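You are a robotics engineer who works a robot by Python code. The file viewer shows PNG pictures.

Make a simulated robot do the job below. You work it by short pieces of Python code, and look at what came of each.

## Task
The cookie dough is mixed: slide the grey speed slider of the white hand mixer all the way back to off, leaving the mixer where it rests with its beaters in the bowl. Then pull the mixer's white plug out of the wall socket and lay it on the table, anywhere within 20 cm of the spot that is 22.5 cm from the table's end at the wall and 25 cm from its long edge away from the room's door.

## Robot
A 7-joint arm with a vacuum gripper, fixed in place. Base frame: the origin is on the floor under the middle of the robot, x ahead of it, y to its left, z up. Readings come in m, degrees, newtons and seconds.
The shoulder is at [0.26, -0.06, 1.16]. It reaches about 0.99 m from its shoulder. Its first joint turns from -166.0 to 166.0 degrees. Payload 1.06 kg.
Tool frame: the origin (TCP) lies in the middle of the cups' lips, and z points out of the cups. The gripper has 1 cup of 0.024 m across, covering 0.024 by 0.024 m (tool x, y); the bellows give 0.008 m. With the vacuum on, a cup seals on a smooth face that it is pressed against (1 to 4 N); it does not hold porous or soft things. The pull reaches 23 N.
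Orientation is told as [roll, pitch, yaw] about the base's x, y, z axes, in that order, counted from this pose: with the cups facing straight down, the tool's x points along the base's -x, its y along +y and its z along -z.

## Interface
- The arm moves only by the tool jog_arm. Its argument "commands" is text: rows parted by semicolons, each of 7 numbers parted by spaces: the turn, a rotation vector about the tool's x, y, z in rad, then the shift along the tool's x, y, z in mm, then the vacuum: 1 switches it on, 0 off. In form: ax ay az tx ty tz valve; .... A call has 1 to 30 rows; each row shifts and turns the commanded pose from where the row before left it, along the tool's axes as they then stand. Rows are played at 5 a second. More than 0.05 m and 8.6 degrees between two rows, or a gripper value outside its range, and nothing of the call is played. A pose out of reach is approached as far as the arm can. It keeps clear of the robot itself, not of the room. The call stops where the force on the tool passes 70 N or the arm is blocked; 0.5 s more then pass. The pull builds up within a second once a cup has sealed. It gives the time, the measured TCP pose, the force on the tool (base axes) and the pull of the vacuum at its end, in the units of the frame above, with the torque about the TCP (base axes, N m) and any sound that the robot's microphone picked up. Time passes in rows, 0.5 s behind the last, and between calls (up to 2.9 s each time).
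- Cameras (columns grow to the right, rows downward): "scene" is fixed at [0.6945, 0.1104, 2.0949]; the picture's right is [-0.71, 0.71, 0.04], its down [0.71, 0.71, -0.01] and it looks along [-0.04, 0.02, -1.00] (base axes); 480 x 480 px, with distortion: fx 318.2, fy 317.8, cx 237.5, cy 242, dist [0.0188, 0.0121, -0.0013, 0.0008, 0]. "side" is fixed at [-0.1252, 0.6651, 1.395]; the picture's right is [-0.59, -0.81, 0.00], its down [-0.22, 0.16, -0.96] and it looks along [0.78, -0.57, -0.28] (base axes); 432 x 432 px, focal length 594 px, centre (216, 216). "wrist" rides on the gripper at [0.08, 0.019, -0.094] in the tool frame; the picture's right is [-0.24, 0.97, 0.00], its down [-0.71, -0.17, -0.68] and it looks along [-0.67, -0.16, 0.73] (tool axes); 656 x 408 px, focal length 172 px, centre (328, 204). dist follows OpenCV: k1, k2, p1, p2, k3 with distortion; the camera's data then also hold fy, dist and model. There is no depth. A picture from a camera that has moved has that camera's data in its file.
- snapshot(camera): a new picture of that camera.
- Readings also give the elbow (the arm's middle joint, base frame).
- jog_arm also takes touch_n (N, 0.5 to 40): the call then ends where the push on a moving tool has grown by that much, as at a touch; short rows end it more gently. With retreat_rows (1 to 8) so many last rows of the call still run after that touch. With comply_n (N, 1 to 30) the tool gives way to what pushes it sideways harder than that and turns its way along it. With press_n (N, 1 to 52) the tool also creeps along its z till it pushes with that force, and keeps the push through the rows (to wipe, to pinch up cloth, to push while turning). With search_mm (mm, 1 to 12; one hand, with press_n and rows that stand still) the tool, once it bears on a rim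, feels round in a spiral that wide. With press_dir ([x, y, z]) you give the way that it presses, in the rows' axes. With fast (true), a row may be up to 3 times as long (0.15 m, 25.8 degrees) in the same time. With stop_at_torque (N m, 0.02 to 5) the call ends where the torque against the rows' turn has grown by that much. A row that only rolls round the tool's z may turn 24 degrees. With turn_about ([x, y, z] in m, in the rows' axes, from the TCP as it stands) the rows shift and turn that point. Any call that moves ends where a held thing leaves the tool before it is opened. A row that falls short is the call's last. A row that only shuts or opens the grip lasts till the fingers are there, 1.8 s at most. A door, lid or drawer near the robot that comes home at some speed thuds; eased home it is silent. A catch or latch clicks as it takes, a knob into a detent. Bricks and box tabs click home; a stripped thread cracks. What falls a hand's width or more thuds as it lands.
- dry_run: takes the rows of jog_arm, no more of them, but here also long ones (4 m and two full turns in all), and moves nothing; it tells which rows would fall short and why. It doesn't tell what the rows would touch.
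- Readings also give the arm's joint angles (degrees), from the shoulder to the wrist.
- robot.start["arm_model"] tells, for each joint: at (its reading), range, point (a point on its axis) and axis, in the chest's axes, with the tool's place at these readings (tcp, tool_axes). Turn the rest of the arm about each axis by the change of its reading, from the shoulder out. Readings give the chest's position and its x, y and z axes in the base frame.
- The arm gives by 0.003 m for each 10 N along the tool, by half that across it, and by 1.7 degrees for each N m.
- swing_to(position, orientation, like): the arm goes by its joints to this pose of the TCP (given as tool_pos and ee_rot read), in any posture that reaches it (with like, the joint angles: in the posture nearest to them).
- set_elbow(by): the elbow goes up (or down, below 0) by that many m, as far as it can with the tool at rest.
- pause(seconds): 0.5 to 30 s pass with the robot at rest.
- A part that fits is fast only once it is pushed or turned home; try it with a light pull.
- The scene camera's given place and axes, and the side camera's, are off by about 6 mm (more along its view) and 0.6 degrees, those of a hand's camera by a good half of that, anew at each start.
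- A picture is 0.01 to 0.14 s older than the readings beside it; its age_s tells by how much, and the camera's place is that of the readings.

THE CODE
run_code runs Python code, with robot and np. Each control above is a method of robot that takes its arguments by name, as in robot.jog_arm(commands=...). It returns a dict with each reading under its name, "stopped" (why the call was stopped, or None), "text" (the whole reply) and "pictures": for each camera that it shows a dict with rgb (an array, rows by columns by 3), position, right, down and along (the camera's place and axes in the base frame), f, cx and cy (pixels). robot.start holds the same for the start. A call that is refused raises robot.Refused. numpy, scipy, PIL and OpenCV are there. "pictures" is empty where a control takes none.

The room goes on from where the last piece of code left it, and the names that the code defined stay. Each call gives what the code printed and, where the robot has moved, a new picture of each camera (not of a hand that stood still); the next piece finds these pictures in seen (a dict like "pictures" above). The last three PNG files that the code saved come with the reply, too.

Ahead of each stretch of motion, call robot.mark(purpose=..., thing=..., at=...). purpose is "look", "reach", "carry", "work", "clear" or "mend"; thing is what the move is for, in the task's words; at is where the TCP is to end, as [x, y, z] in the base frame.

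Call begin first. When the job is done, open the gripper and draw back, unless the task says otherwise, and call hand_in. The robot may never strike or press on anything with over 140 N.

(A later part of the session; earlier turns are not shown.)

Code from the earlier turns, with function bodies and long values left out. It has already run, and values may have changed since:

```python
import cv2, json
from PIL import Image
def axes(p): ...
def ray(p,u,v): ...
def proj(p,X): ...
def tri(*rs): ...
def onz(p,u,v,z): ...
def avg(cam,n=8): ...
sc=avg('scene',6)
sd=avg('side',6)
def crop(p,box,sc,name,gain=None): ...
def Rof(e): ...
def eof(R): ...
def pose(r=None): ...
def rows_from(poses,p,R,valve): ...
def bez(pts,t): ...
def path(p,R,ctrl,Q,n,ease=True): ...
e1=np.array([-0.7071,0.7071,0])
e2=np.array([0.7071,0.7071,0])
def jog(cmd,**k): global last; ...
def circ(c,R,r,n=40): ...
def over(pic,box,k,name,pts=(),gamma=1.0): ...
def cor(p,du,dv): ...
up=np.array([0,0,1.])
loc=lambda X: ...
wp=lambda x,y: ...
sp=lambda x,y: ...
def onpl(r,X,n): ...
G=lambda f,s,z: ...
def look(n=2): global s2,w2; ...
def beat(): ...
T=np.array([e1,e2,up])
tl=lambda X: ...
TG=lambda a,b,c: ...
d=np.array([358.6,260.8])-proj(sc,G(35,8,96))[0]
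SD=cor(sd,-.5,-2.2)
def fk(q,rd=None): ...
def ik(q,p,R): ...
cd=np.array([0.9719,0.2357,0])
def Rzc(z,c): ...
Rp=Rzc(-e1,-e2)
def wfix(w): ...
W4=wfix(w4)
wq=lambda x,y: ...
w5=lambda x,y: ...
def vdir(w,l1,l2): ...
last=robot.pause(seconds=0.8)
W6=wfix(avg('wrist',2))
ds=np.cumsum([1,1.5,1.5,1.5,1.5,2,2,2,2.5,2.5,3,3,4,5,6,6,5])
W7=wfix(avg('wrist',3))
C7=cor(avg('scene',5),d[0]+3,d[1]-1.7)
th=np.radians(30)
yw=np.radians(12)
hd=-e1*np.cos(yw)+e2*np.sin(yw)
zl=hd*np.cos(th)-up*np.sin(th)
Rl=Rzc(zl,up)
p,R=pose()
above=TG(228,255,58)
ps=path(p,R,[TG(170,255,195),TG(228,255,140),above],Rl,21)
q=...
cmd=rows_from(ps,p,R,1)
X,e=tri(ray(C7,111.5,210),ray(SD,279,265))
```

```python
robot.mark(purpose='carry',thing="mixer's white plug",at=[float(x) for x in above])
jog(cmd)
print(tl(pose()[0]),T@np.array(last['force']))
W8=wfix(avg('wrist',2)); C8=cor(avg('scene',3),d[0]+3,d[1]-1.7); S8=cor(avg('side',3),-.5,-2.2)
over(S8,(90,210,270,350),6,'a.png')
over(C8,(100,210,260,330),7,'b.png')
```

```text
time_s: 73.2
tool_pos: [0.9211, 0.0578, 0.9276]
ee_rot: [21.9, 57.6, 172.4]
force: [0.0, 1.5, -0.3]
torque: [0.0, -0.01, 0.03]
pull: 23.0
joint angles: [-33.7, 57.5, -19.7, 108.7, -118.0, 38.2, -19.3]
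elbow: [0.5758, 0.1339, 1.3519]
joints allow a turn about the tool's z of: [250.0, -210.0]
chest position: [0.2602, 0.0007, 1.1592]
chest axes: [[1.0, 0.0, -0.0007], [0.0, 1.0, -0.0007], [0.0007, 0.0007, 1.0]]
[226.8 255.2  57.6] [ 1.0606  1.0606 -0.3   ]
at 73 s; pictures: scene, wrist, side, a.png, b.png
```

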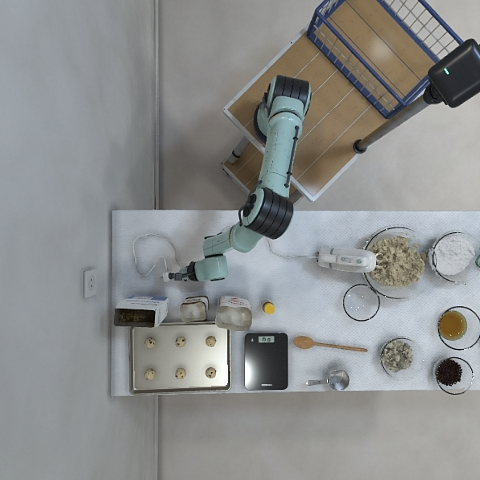

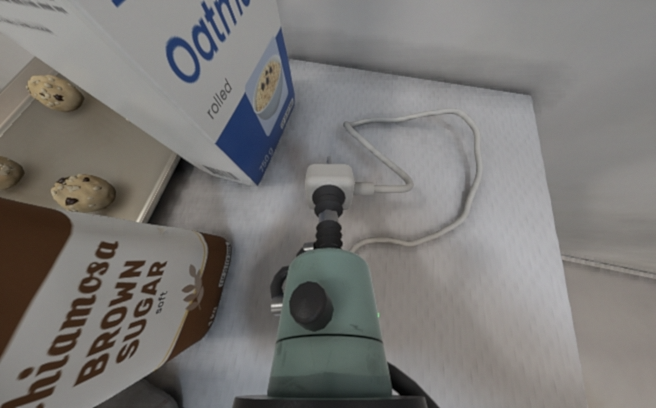

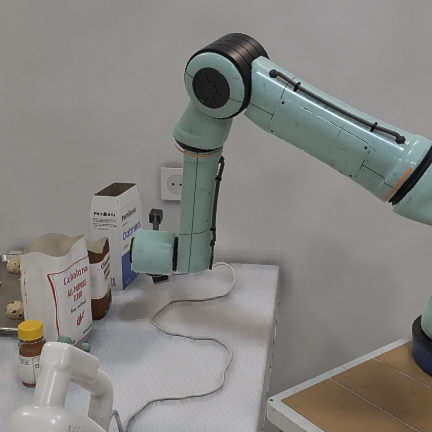

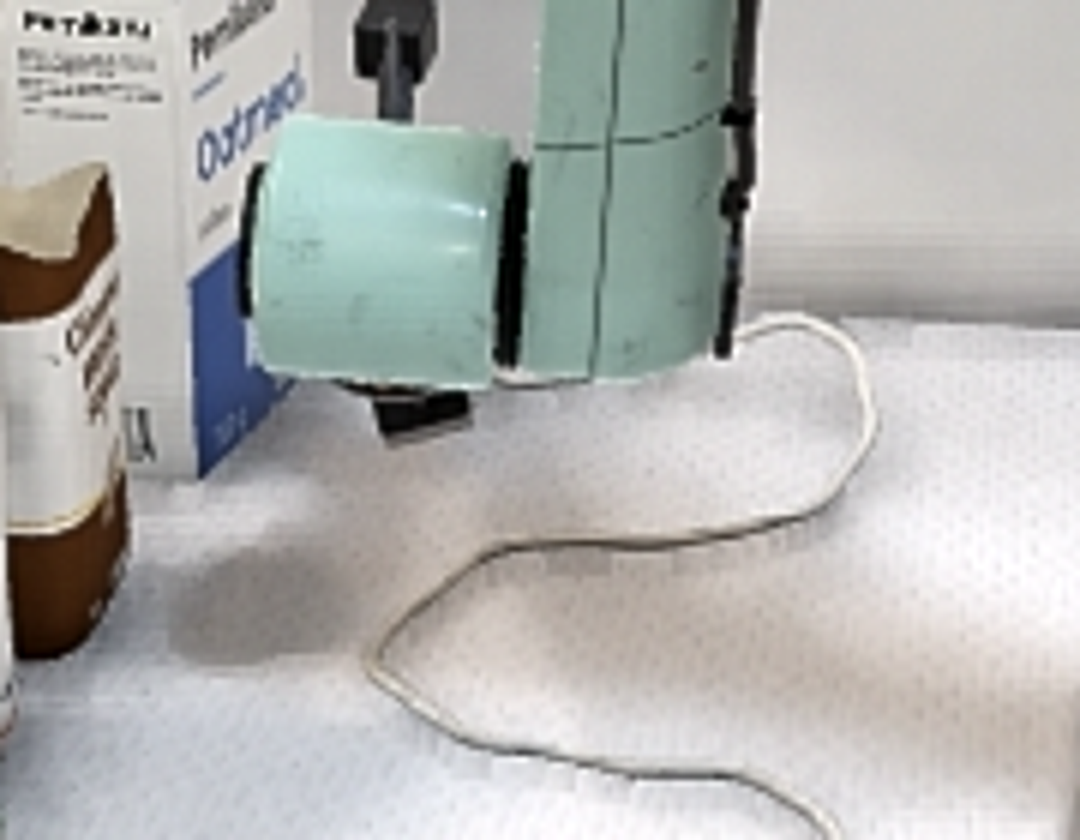

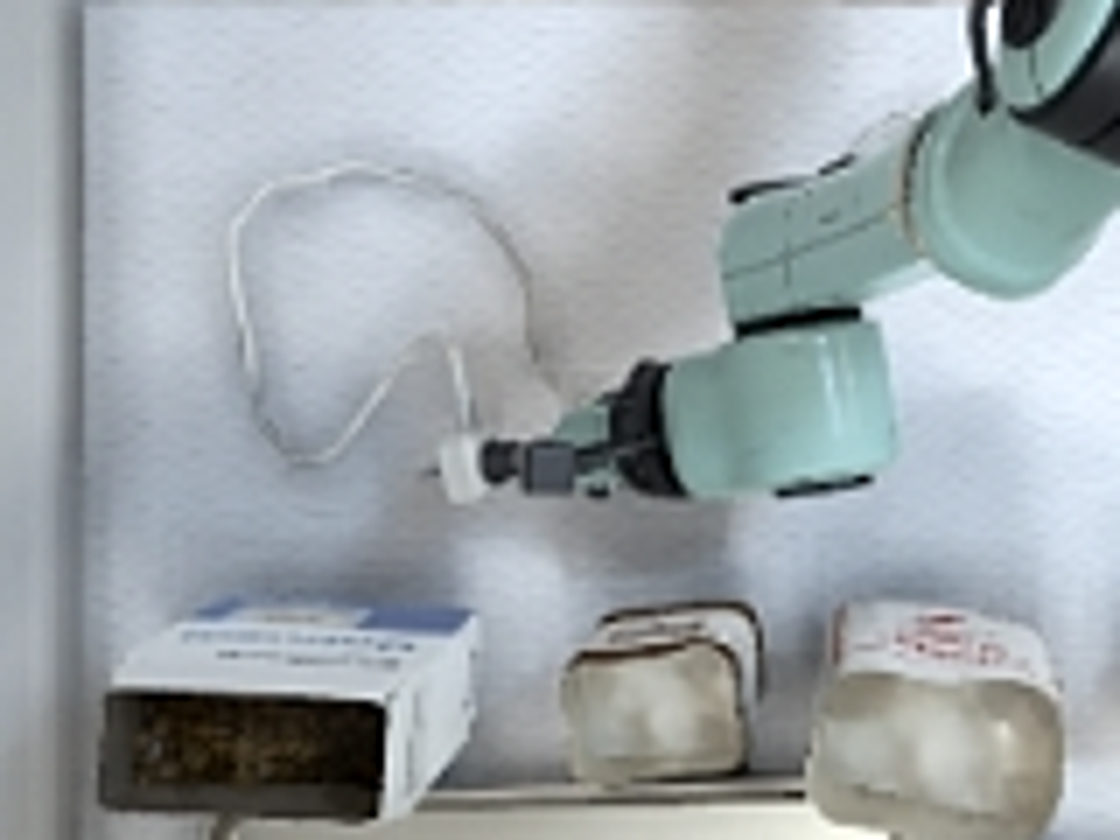

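```python
p,R=pose()
zs=[53,48,43,38,34,31,28.5,26.5,24.5,22.5,21,19.5,18,16.5,15]
x0=tl(p)
ps=[(TG(x0[0],x0[1],z),R) for z in zs]
robot.mark(purpose='carry',thing="mixer's white plug",at=[float(x) for x in TG(x0[0],x0[1],21)])
jog(rows_from(ps,p,R,1),touch_n=1.8)
print(tl(pose()[0]),T@np.array(last['force']))
r=robot.pause(seconds=0.6); print(T@np.array(r['mean force']),T@np.array(r['torque']))
W9=wfix(avg('wrist',2)); S9=cor(avg('side',3),-.5,-2.2)
over(S9,(110,230,250,340),7,'a.png')
over(W9,(270,110,430,250),7,'b.png')
```

```text
time_s: 76.2
tool_pos: [0.921, 0.059, 0.8914]
ee_rot: [21.9, 57.6, 172.4]
force: [0.0, 1.4, 0.4]
torque: [-0.03, 0.02, -0.02]
pull: 22.6
joint angles: [-32.8, 61.8, -18.7, 106.7, -119.4, 39.6, -16.4]
elbow: [0.5841, 0.1372, 1.3183]
joints allow a turn about the tool's z of: [250.0, -220.0]
chest position: [0.2602, 0.0007, 1.1592]
chest axes: [[1.0, 0.0, -0.0007], [0.0, 1.0, -0.0007], [0.0007, 0.0007, 1.0]]
stopped in row 13: the force on the tool changed by as much as was asked; the commanded pose now lies on the row's line, as far along as the tool got
[227.7 256.   21.4] [0.9899 0.9899 0.4   ]
[0.8202 0.2828 0.03  ] [-0.0071 -0.0354  0.02  ]
at 77 s; pictures: scene, wrist, side, a.png, b.png
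```

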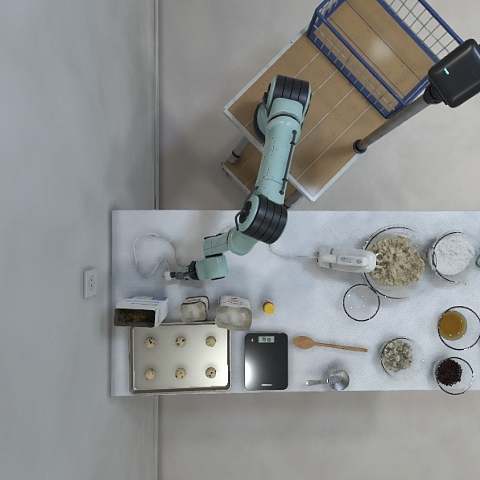

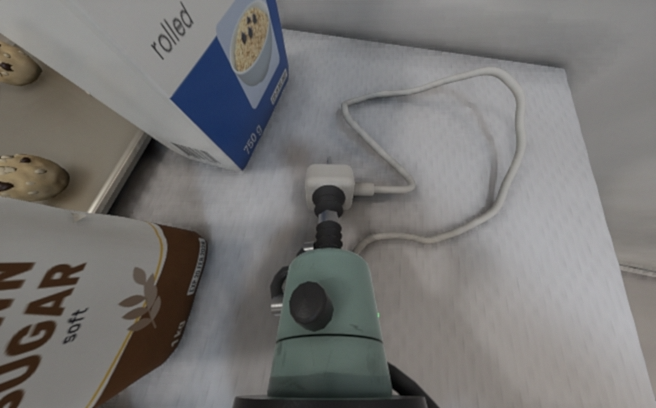

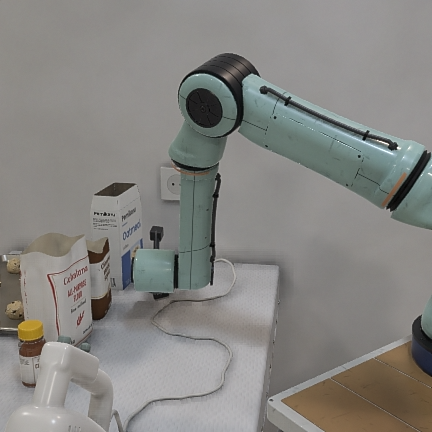

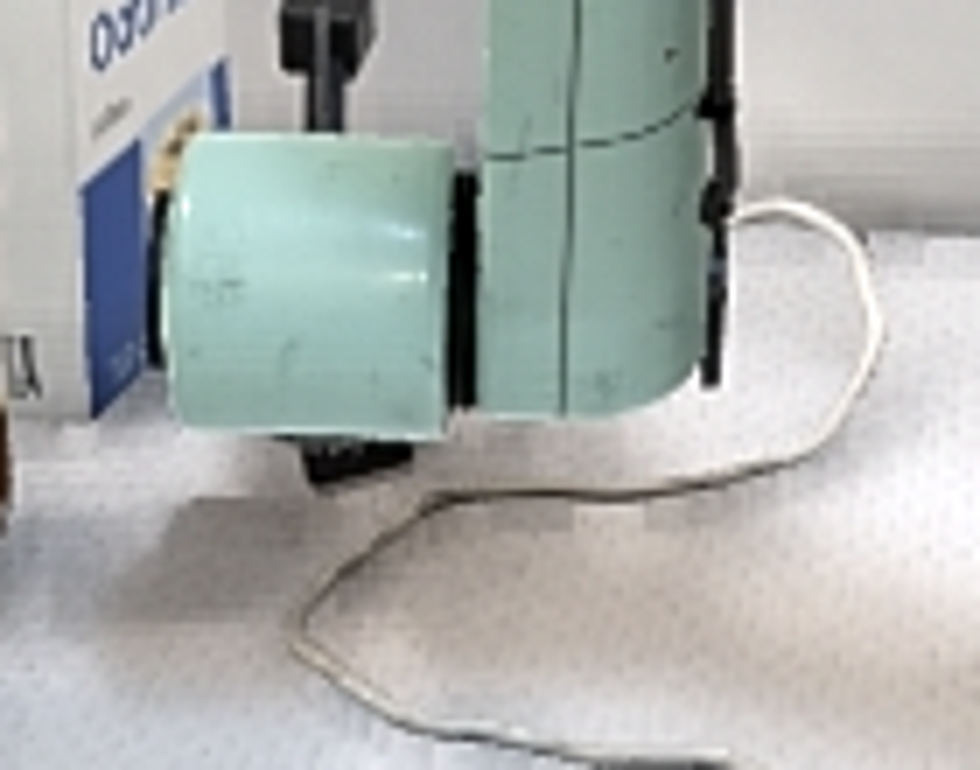

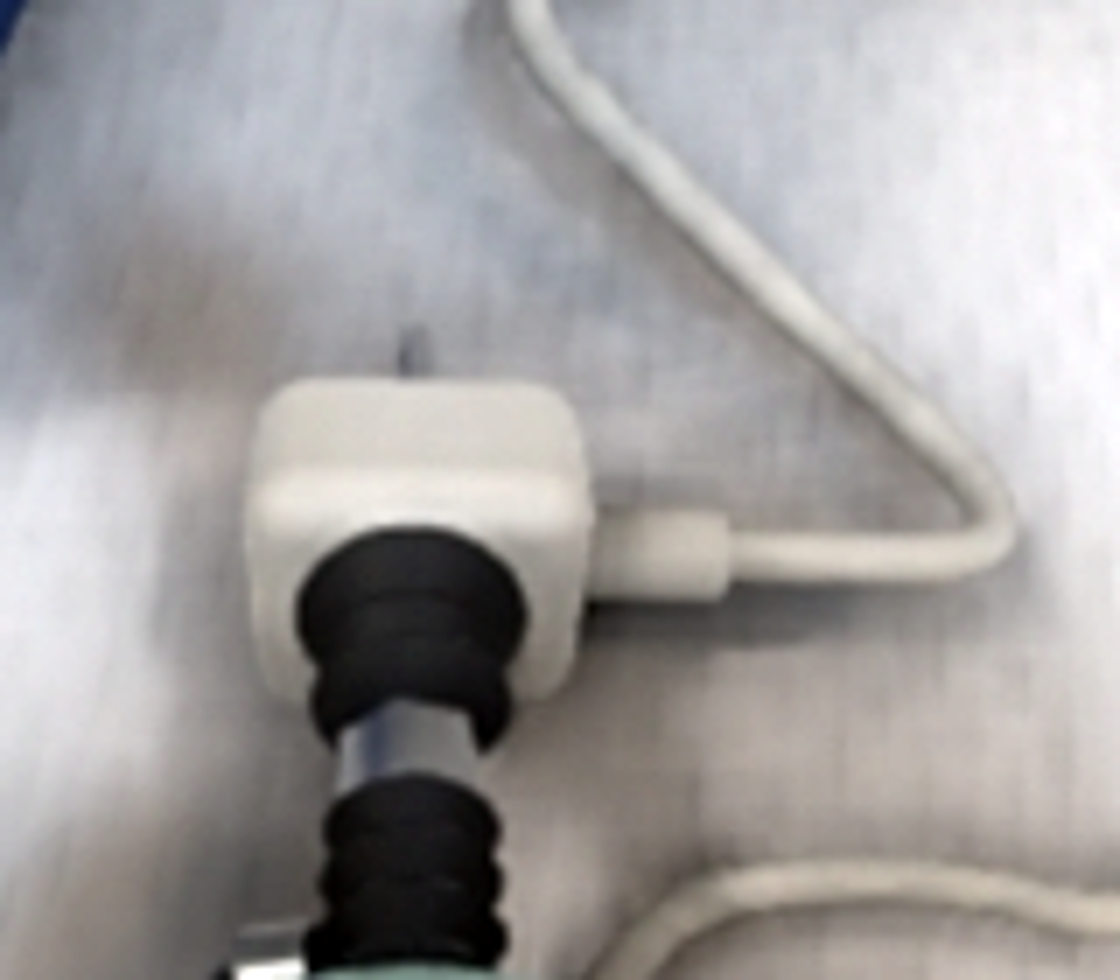

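```python
for nm,rs in dict(oat=[ray(W8,257.5,185),ray(W9,242,170),ray(S9,110+93/7-.5,230+418/7-.5)],corner=[ray(W8,532,95),ray(W9,565,68),ray(S9,279,265)]).items():
    X,e=tri(*rs); print(nm,tl(X),np.round(e,4))
p,R=pose()
print('pin tip',tl(p+R@(np.array([0,0,.043])-cd*.0115)),'body edge',tl(p+R@(np.array([0,0,.024])-cd*.016)))
```

```text
oat [207.3 343.6  -5.8] [0.0008 0.0007 0.0001]
corner [-11.6   6.2 -13.5] [0.0011 0.0023 0.0032]
pin tip [196.8 262.6 -10. ] body edge [215.1 258.7  -4.4]
at 77 s; pictures: none, as the robot has not moved
```

```python
p,R=pose()
end=TG(290,225,140)
robot.mark(purpose='clear',thing="mixer's white plug",at=[float(x) for x in end])
ps=[(p,R)]*3+path(p,R,[p-R[:,2]*0.025,p-R[:,2]*0.06+up*0.02,end],R,12)
jog(rows_from(ps,p,R,0))
print(tl(pose()[0]))
W10=wfix(avg('wrist',2)); C10=cor(avg('scene',3),d[0]+3,d[1]-1.7); S10=cor(avg('side',3),-.5,-2.2)
over(S10,(110,230,250,340),7,'a.png')
over(W10,(270,90,430,230),7,'b.png')
Image.fromarray(np.clip(np.abs(C10['rgb'].astype(int)-sc['rgb'])*3,0,255).astype(np.uint8)).resize((960,960)).save('c.png')
```

```text
time_s: 80.9
tool_pos: [0.8554, 0.0815, 1.0101]
ee_rot: [22.0, 57.5, 172.6]
force: [-0.3, 0.6, 0.0]
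torque: [0.0, 0.02, -0.01]
pull: 0.0
joint angles: [-39.7, 44.0, -19.2, 121.6, -112.6, 41.2, -24.0]
elbow: [0.5117, 0.1311, 1.4291]
joints allow a turn about the tool's z of: [210.0, -210.0]
chest position: [0.2607, 0.0002, 1.1591]
chest axes: [[1.0, 0.0, -0.0012], [0.0, 1.0, -0.0003], [0.0012, 0.0003, 1.0]]
[290.  225.5 140.1]
at 81 s; pictures: scene, wrist, side, a.png, b.png, c.png
```

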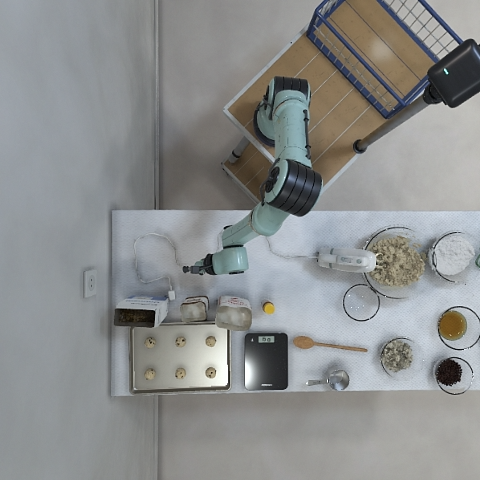

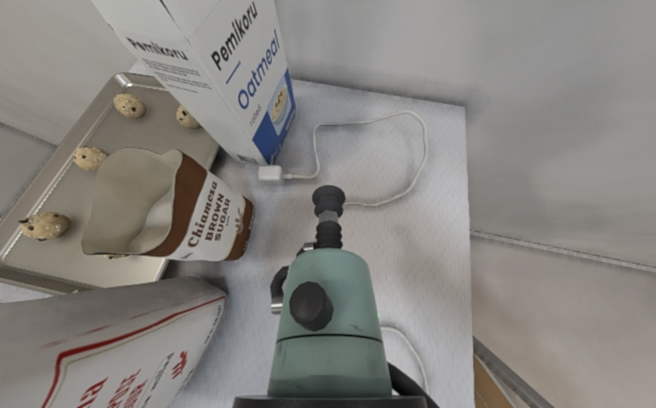

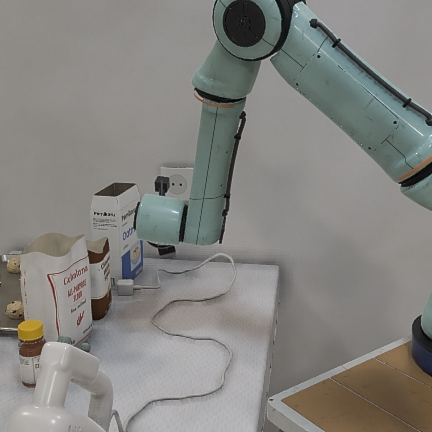

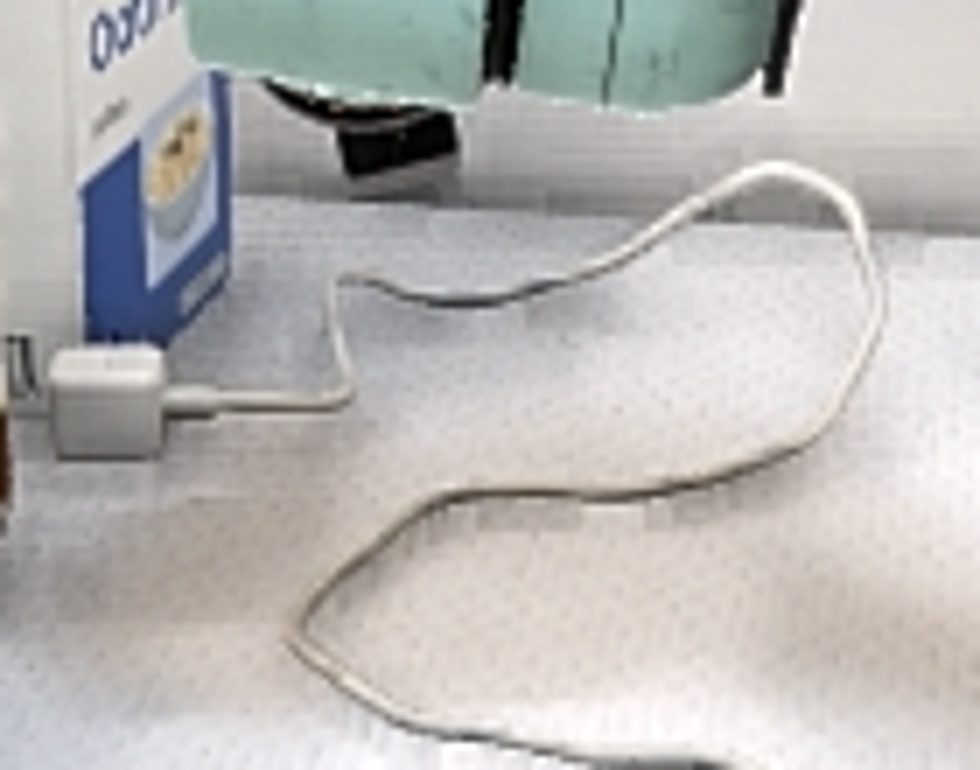

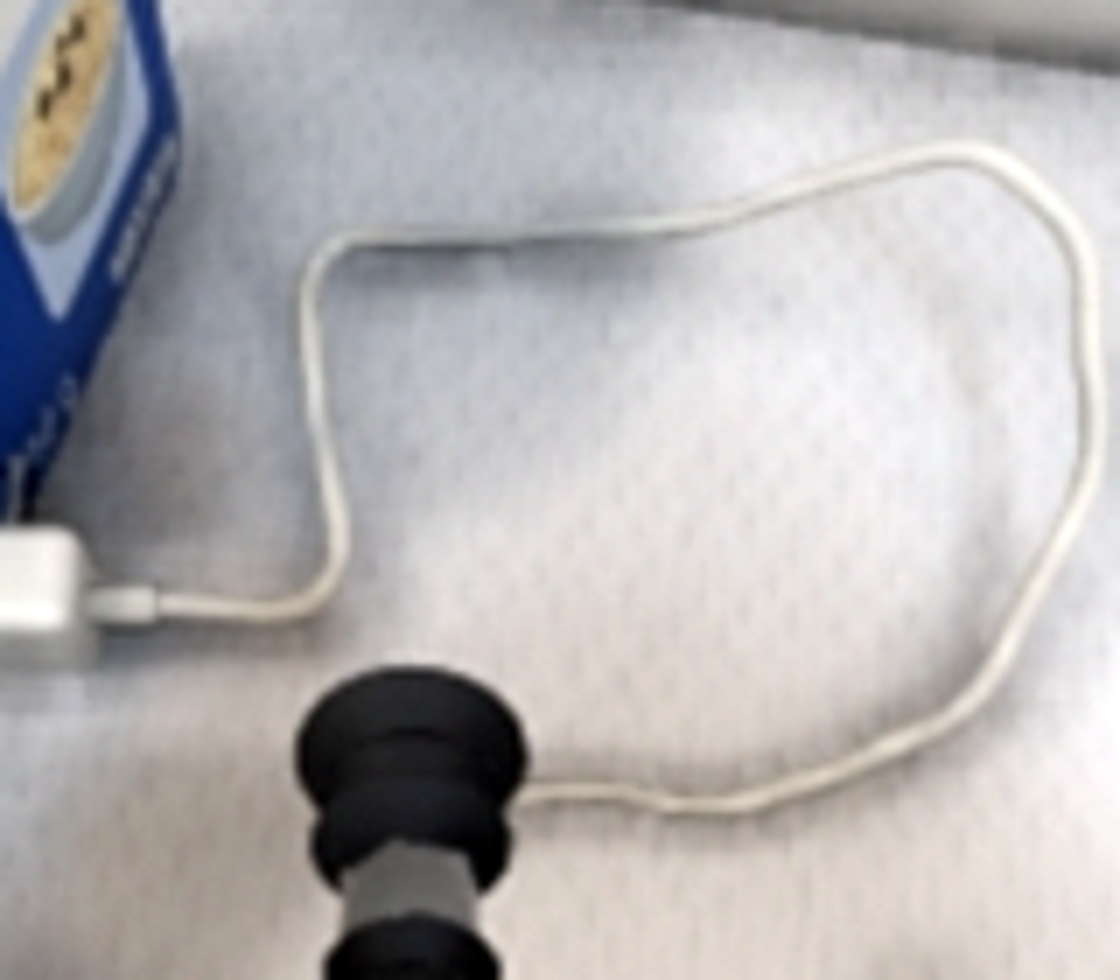

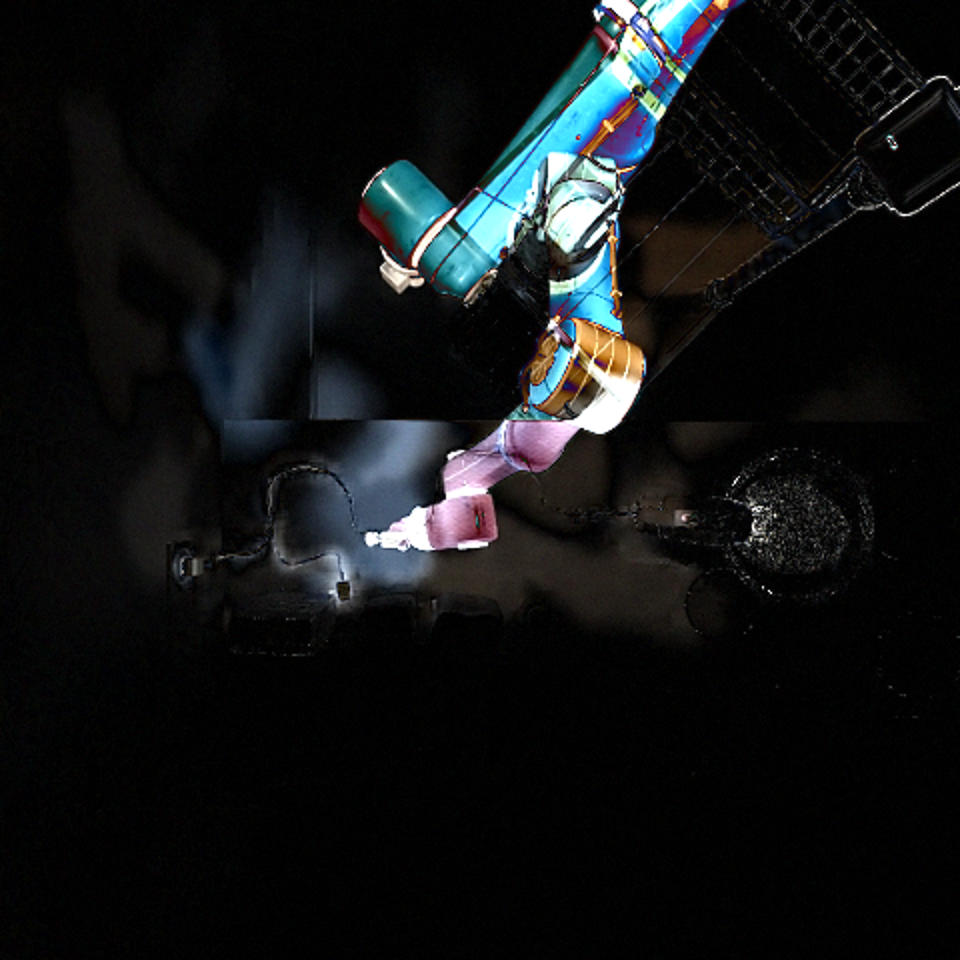

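```python
print(robot.pause(seconds=3)['text'])
W11=wfix(avg('wrist',3)); C11=cor(avg('scene',4),d[0]+3,d[1]-1.7); S11=cor(avg('side',3),-.5,-2.2)
X,e=tri(ray(W11,270,173),ray(C11,171.5,295),ray(S11,125,287)); print(tl(X),e,'from spot',np.linalg.norm(tl(X)[:2]-[-12+225,7+250]))
g=lambda p,b:cv2.cvtColor(p['rgb'][b[1]:b[3],b[0]:b[2]],cv2.COLOR_RGB2GRAY).astype(np.float32)
print('plug drift px',cv2.phaseCorrelate(g(W10,(250,155,300,195)),g(W11,(250,155,300,195)))[0])
print('oat box px',cv2.phaseCorrelate(g(sc,(108,300,164,332)),g(C11,(108,300,164,332)))[0])
print('mixer px',cv2.phaseCorrelate(g(sd,(0,350,120,432)),g(S11,(0,350,120,432)))[0])
over(W11,(230,130,330,205),10,'a.png')
over(C11,(310,235,390,285),12,'b.png')
over(C11,(140,270,200,315),16,'c.png')
```

```text
time_s: 83.9
tool_pos: [0.8554, 0.0815, 1.01]
ee_rot: [22.0, 57.5, 172.6]
force: [-0.1, 0.2, 1.5]
mean force: [0.04, -0.11, 0.01]
torque: [0.0, -0.02, 0.02]
pull: 0.1
joint angles: [-39.7, 44.0, -19.2, 121.6, -112.6, 41.2, -24.0]
elbow: [0.5117, 0.1311, 1.4291]
chest position: [0.2607, 0.0002, 1.1591]
chest axes: [[1.0, 0.0, -0.0012], [0.0, 1.0, -0.0003], [0.0012, 0.0003, 1.0]]
[221.  336.    5.8] [0.0035250008306665515, 0.00245260799552557, 0.002113478970101523] from spot 79.40403012442127
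plug drift px (-0.01196695053816299, -0.06098925336200978)
oat box px (-0.03664922847129404, 0.02203909228611245)
mixer px (-0.0016855314437265179, 0.048422848368026905)
at 84 s; pictures: scene, wrist, side, a.png, b.png, c.png
```

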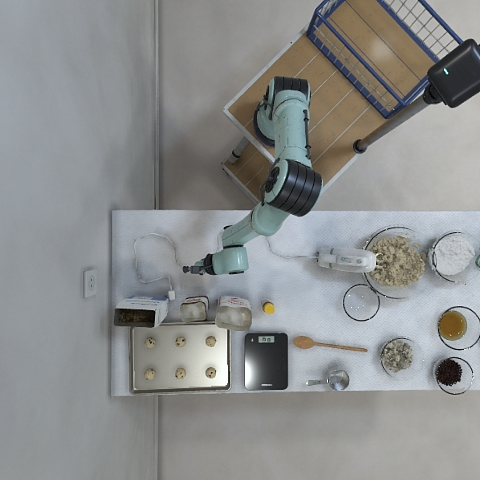

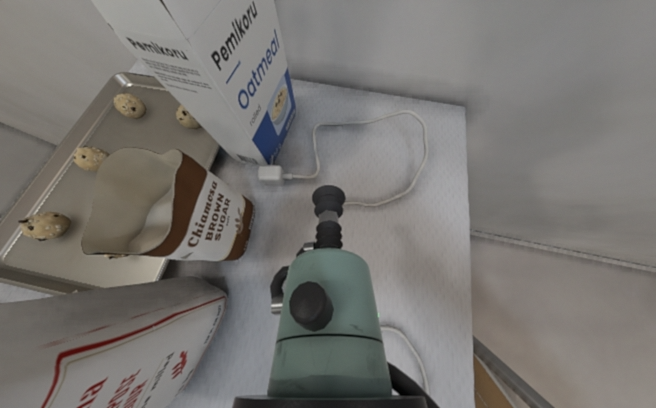

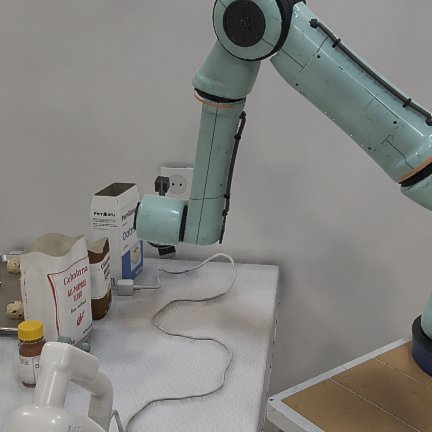

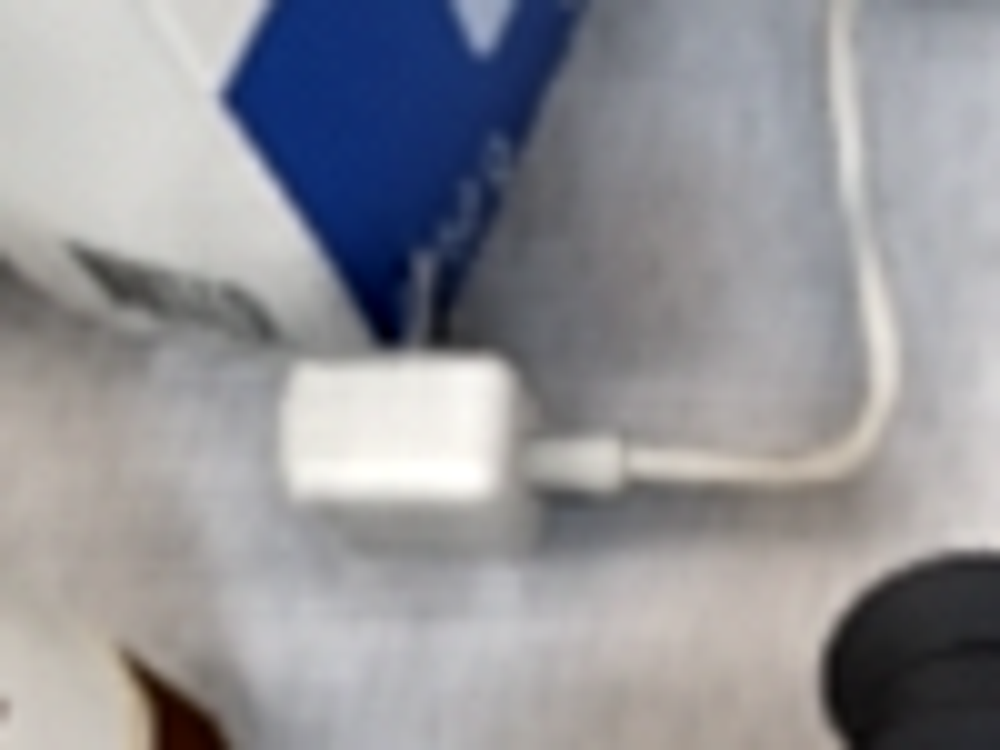

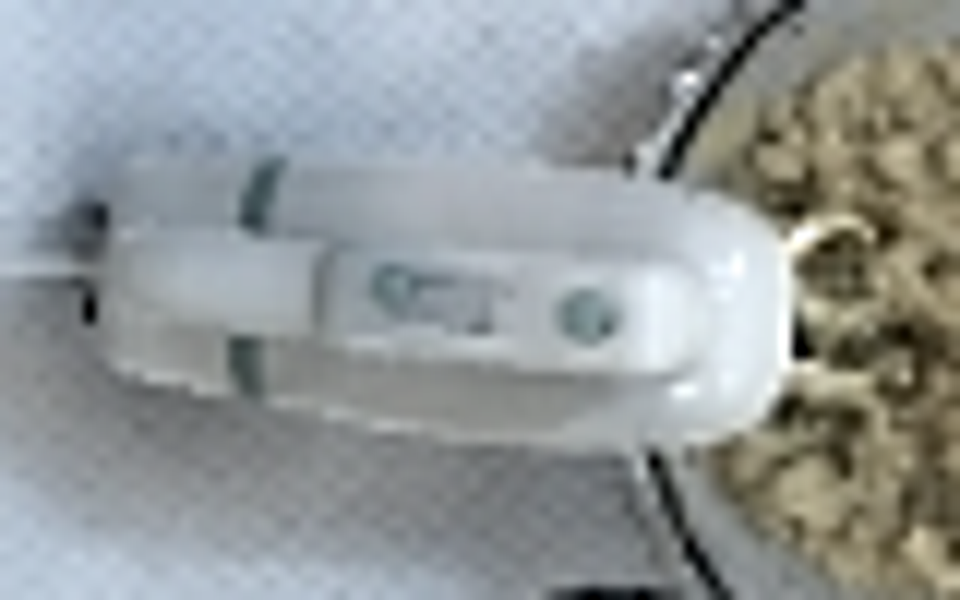

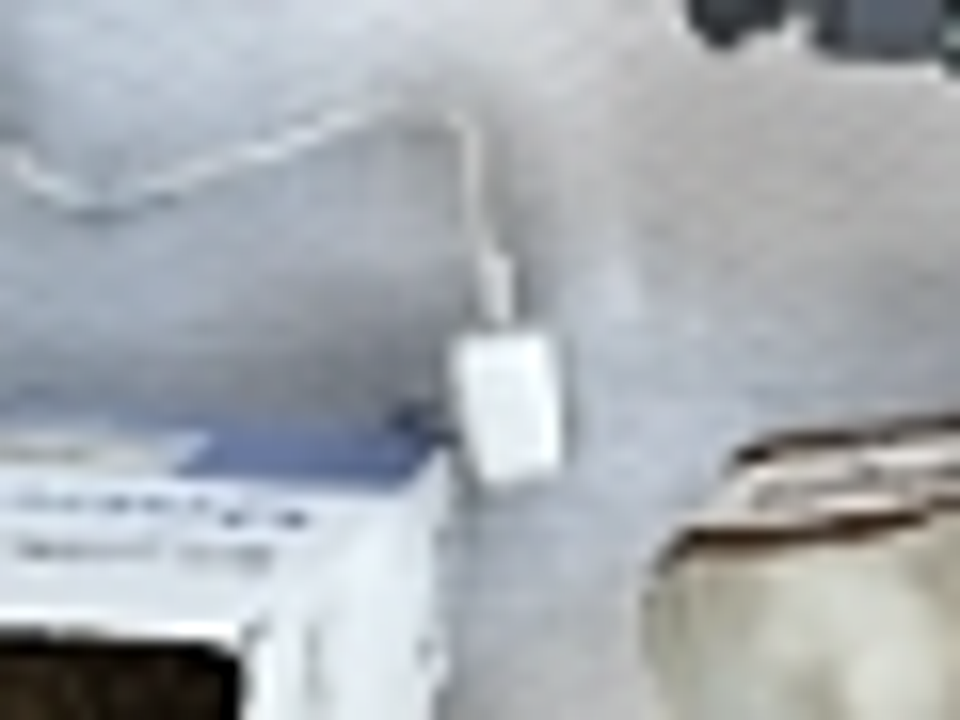

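Request:
hand_in()

```text
Handed in.
```

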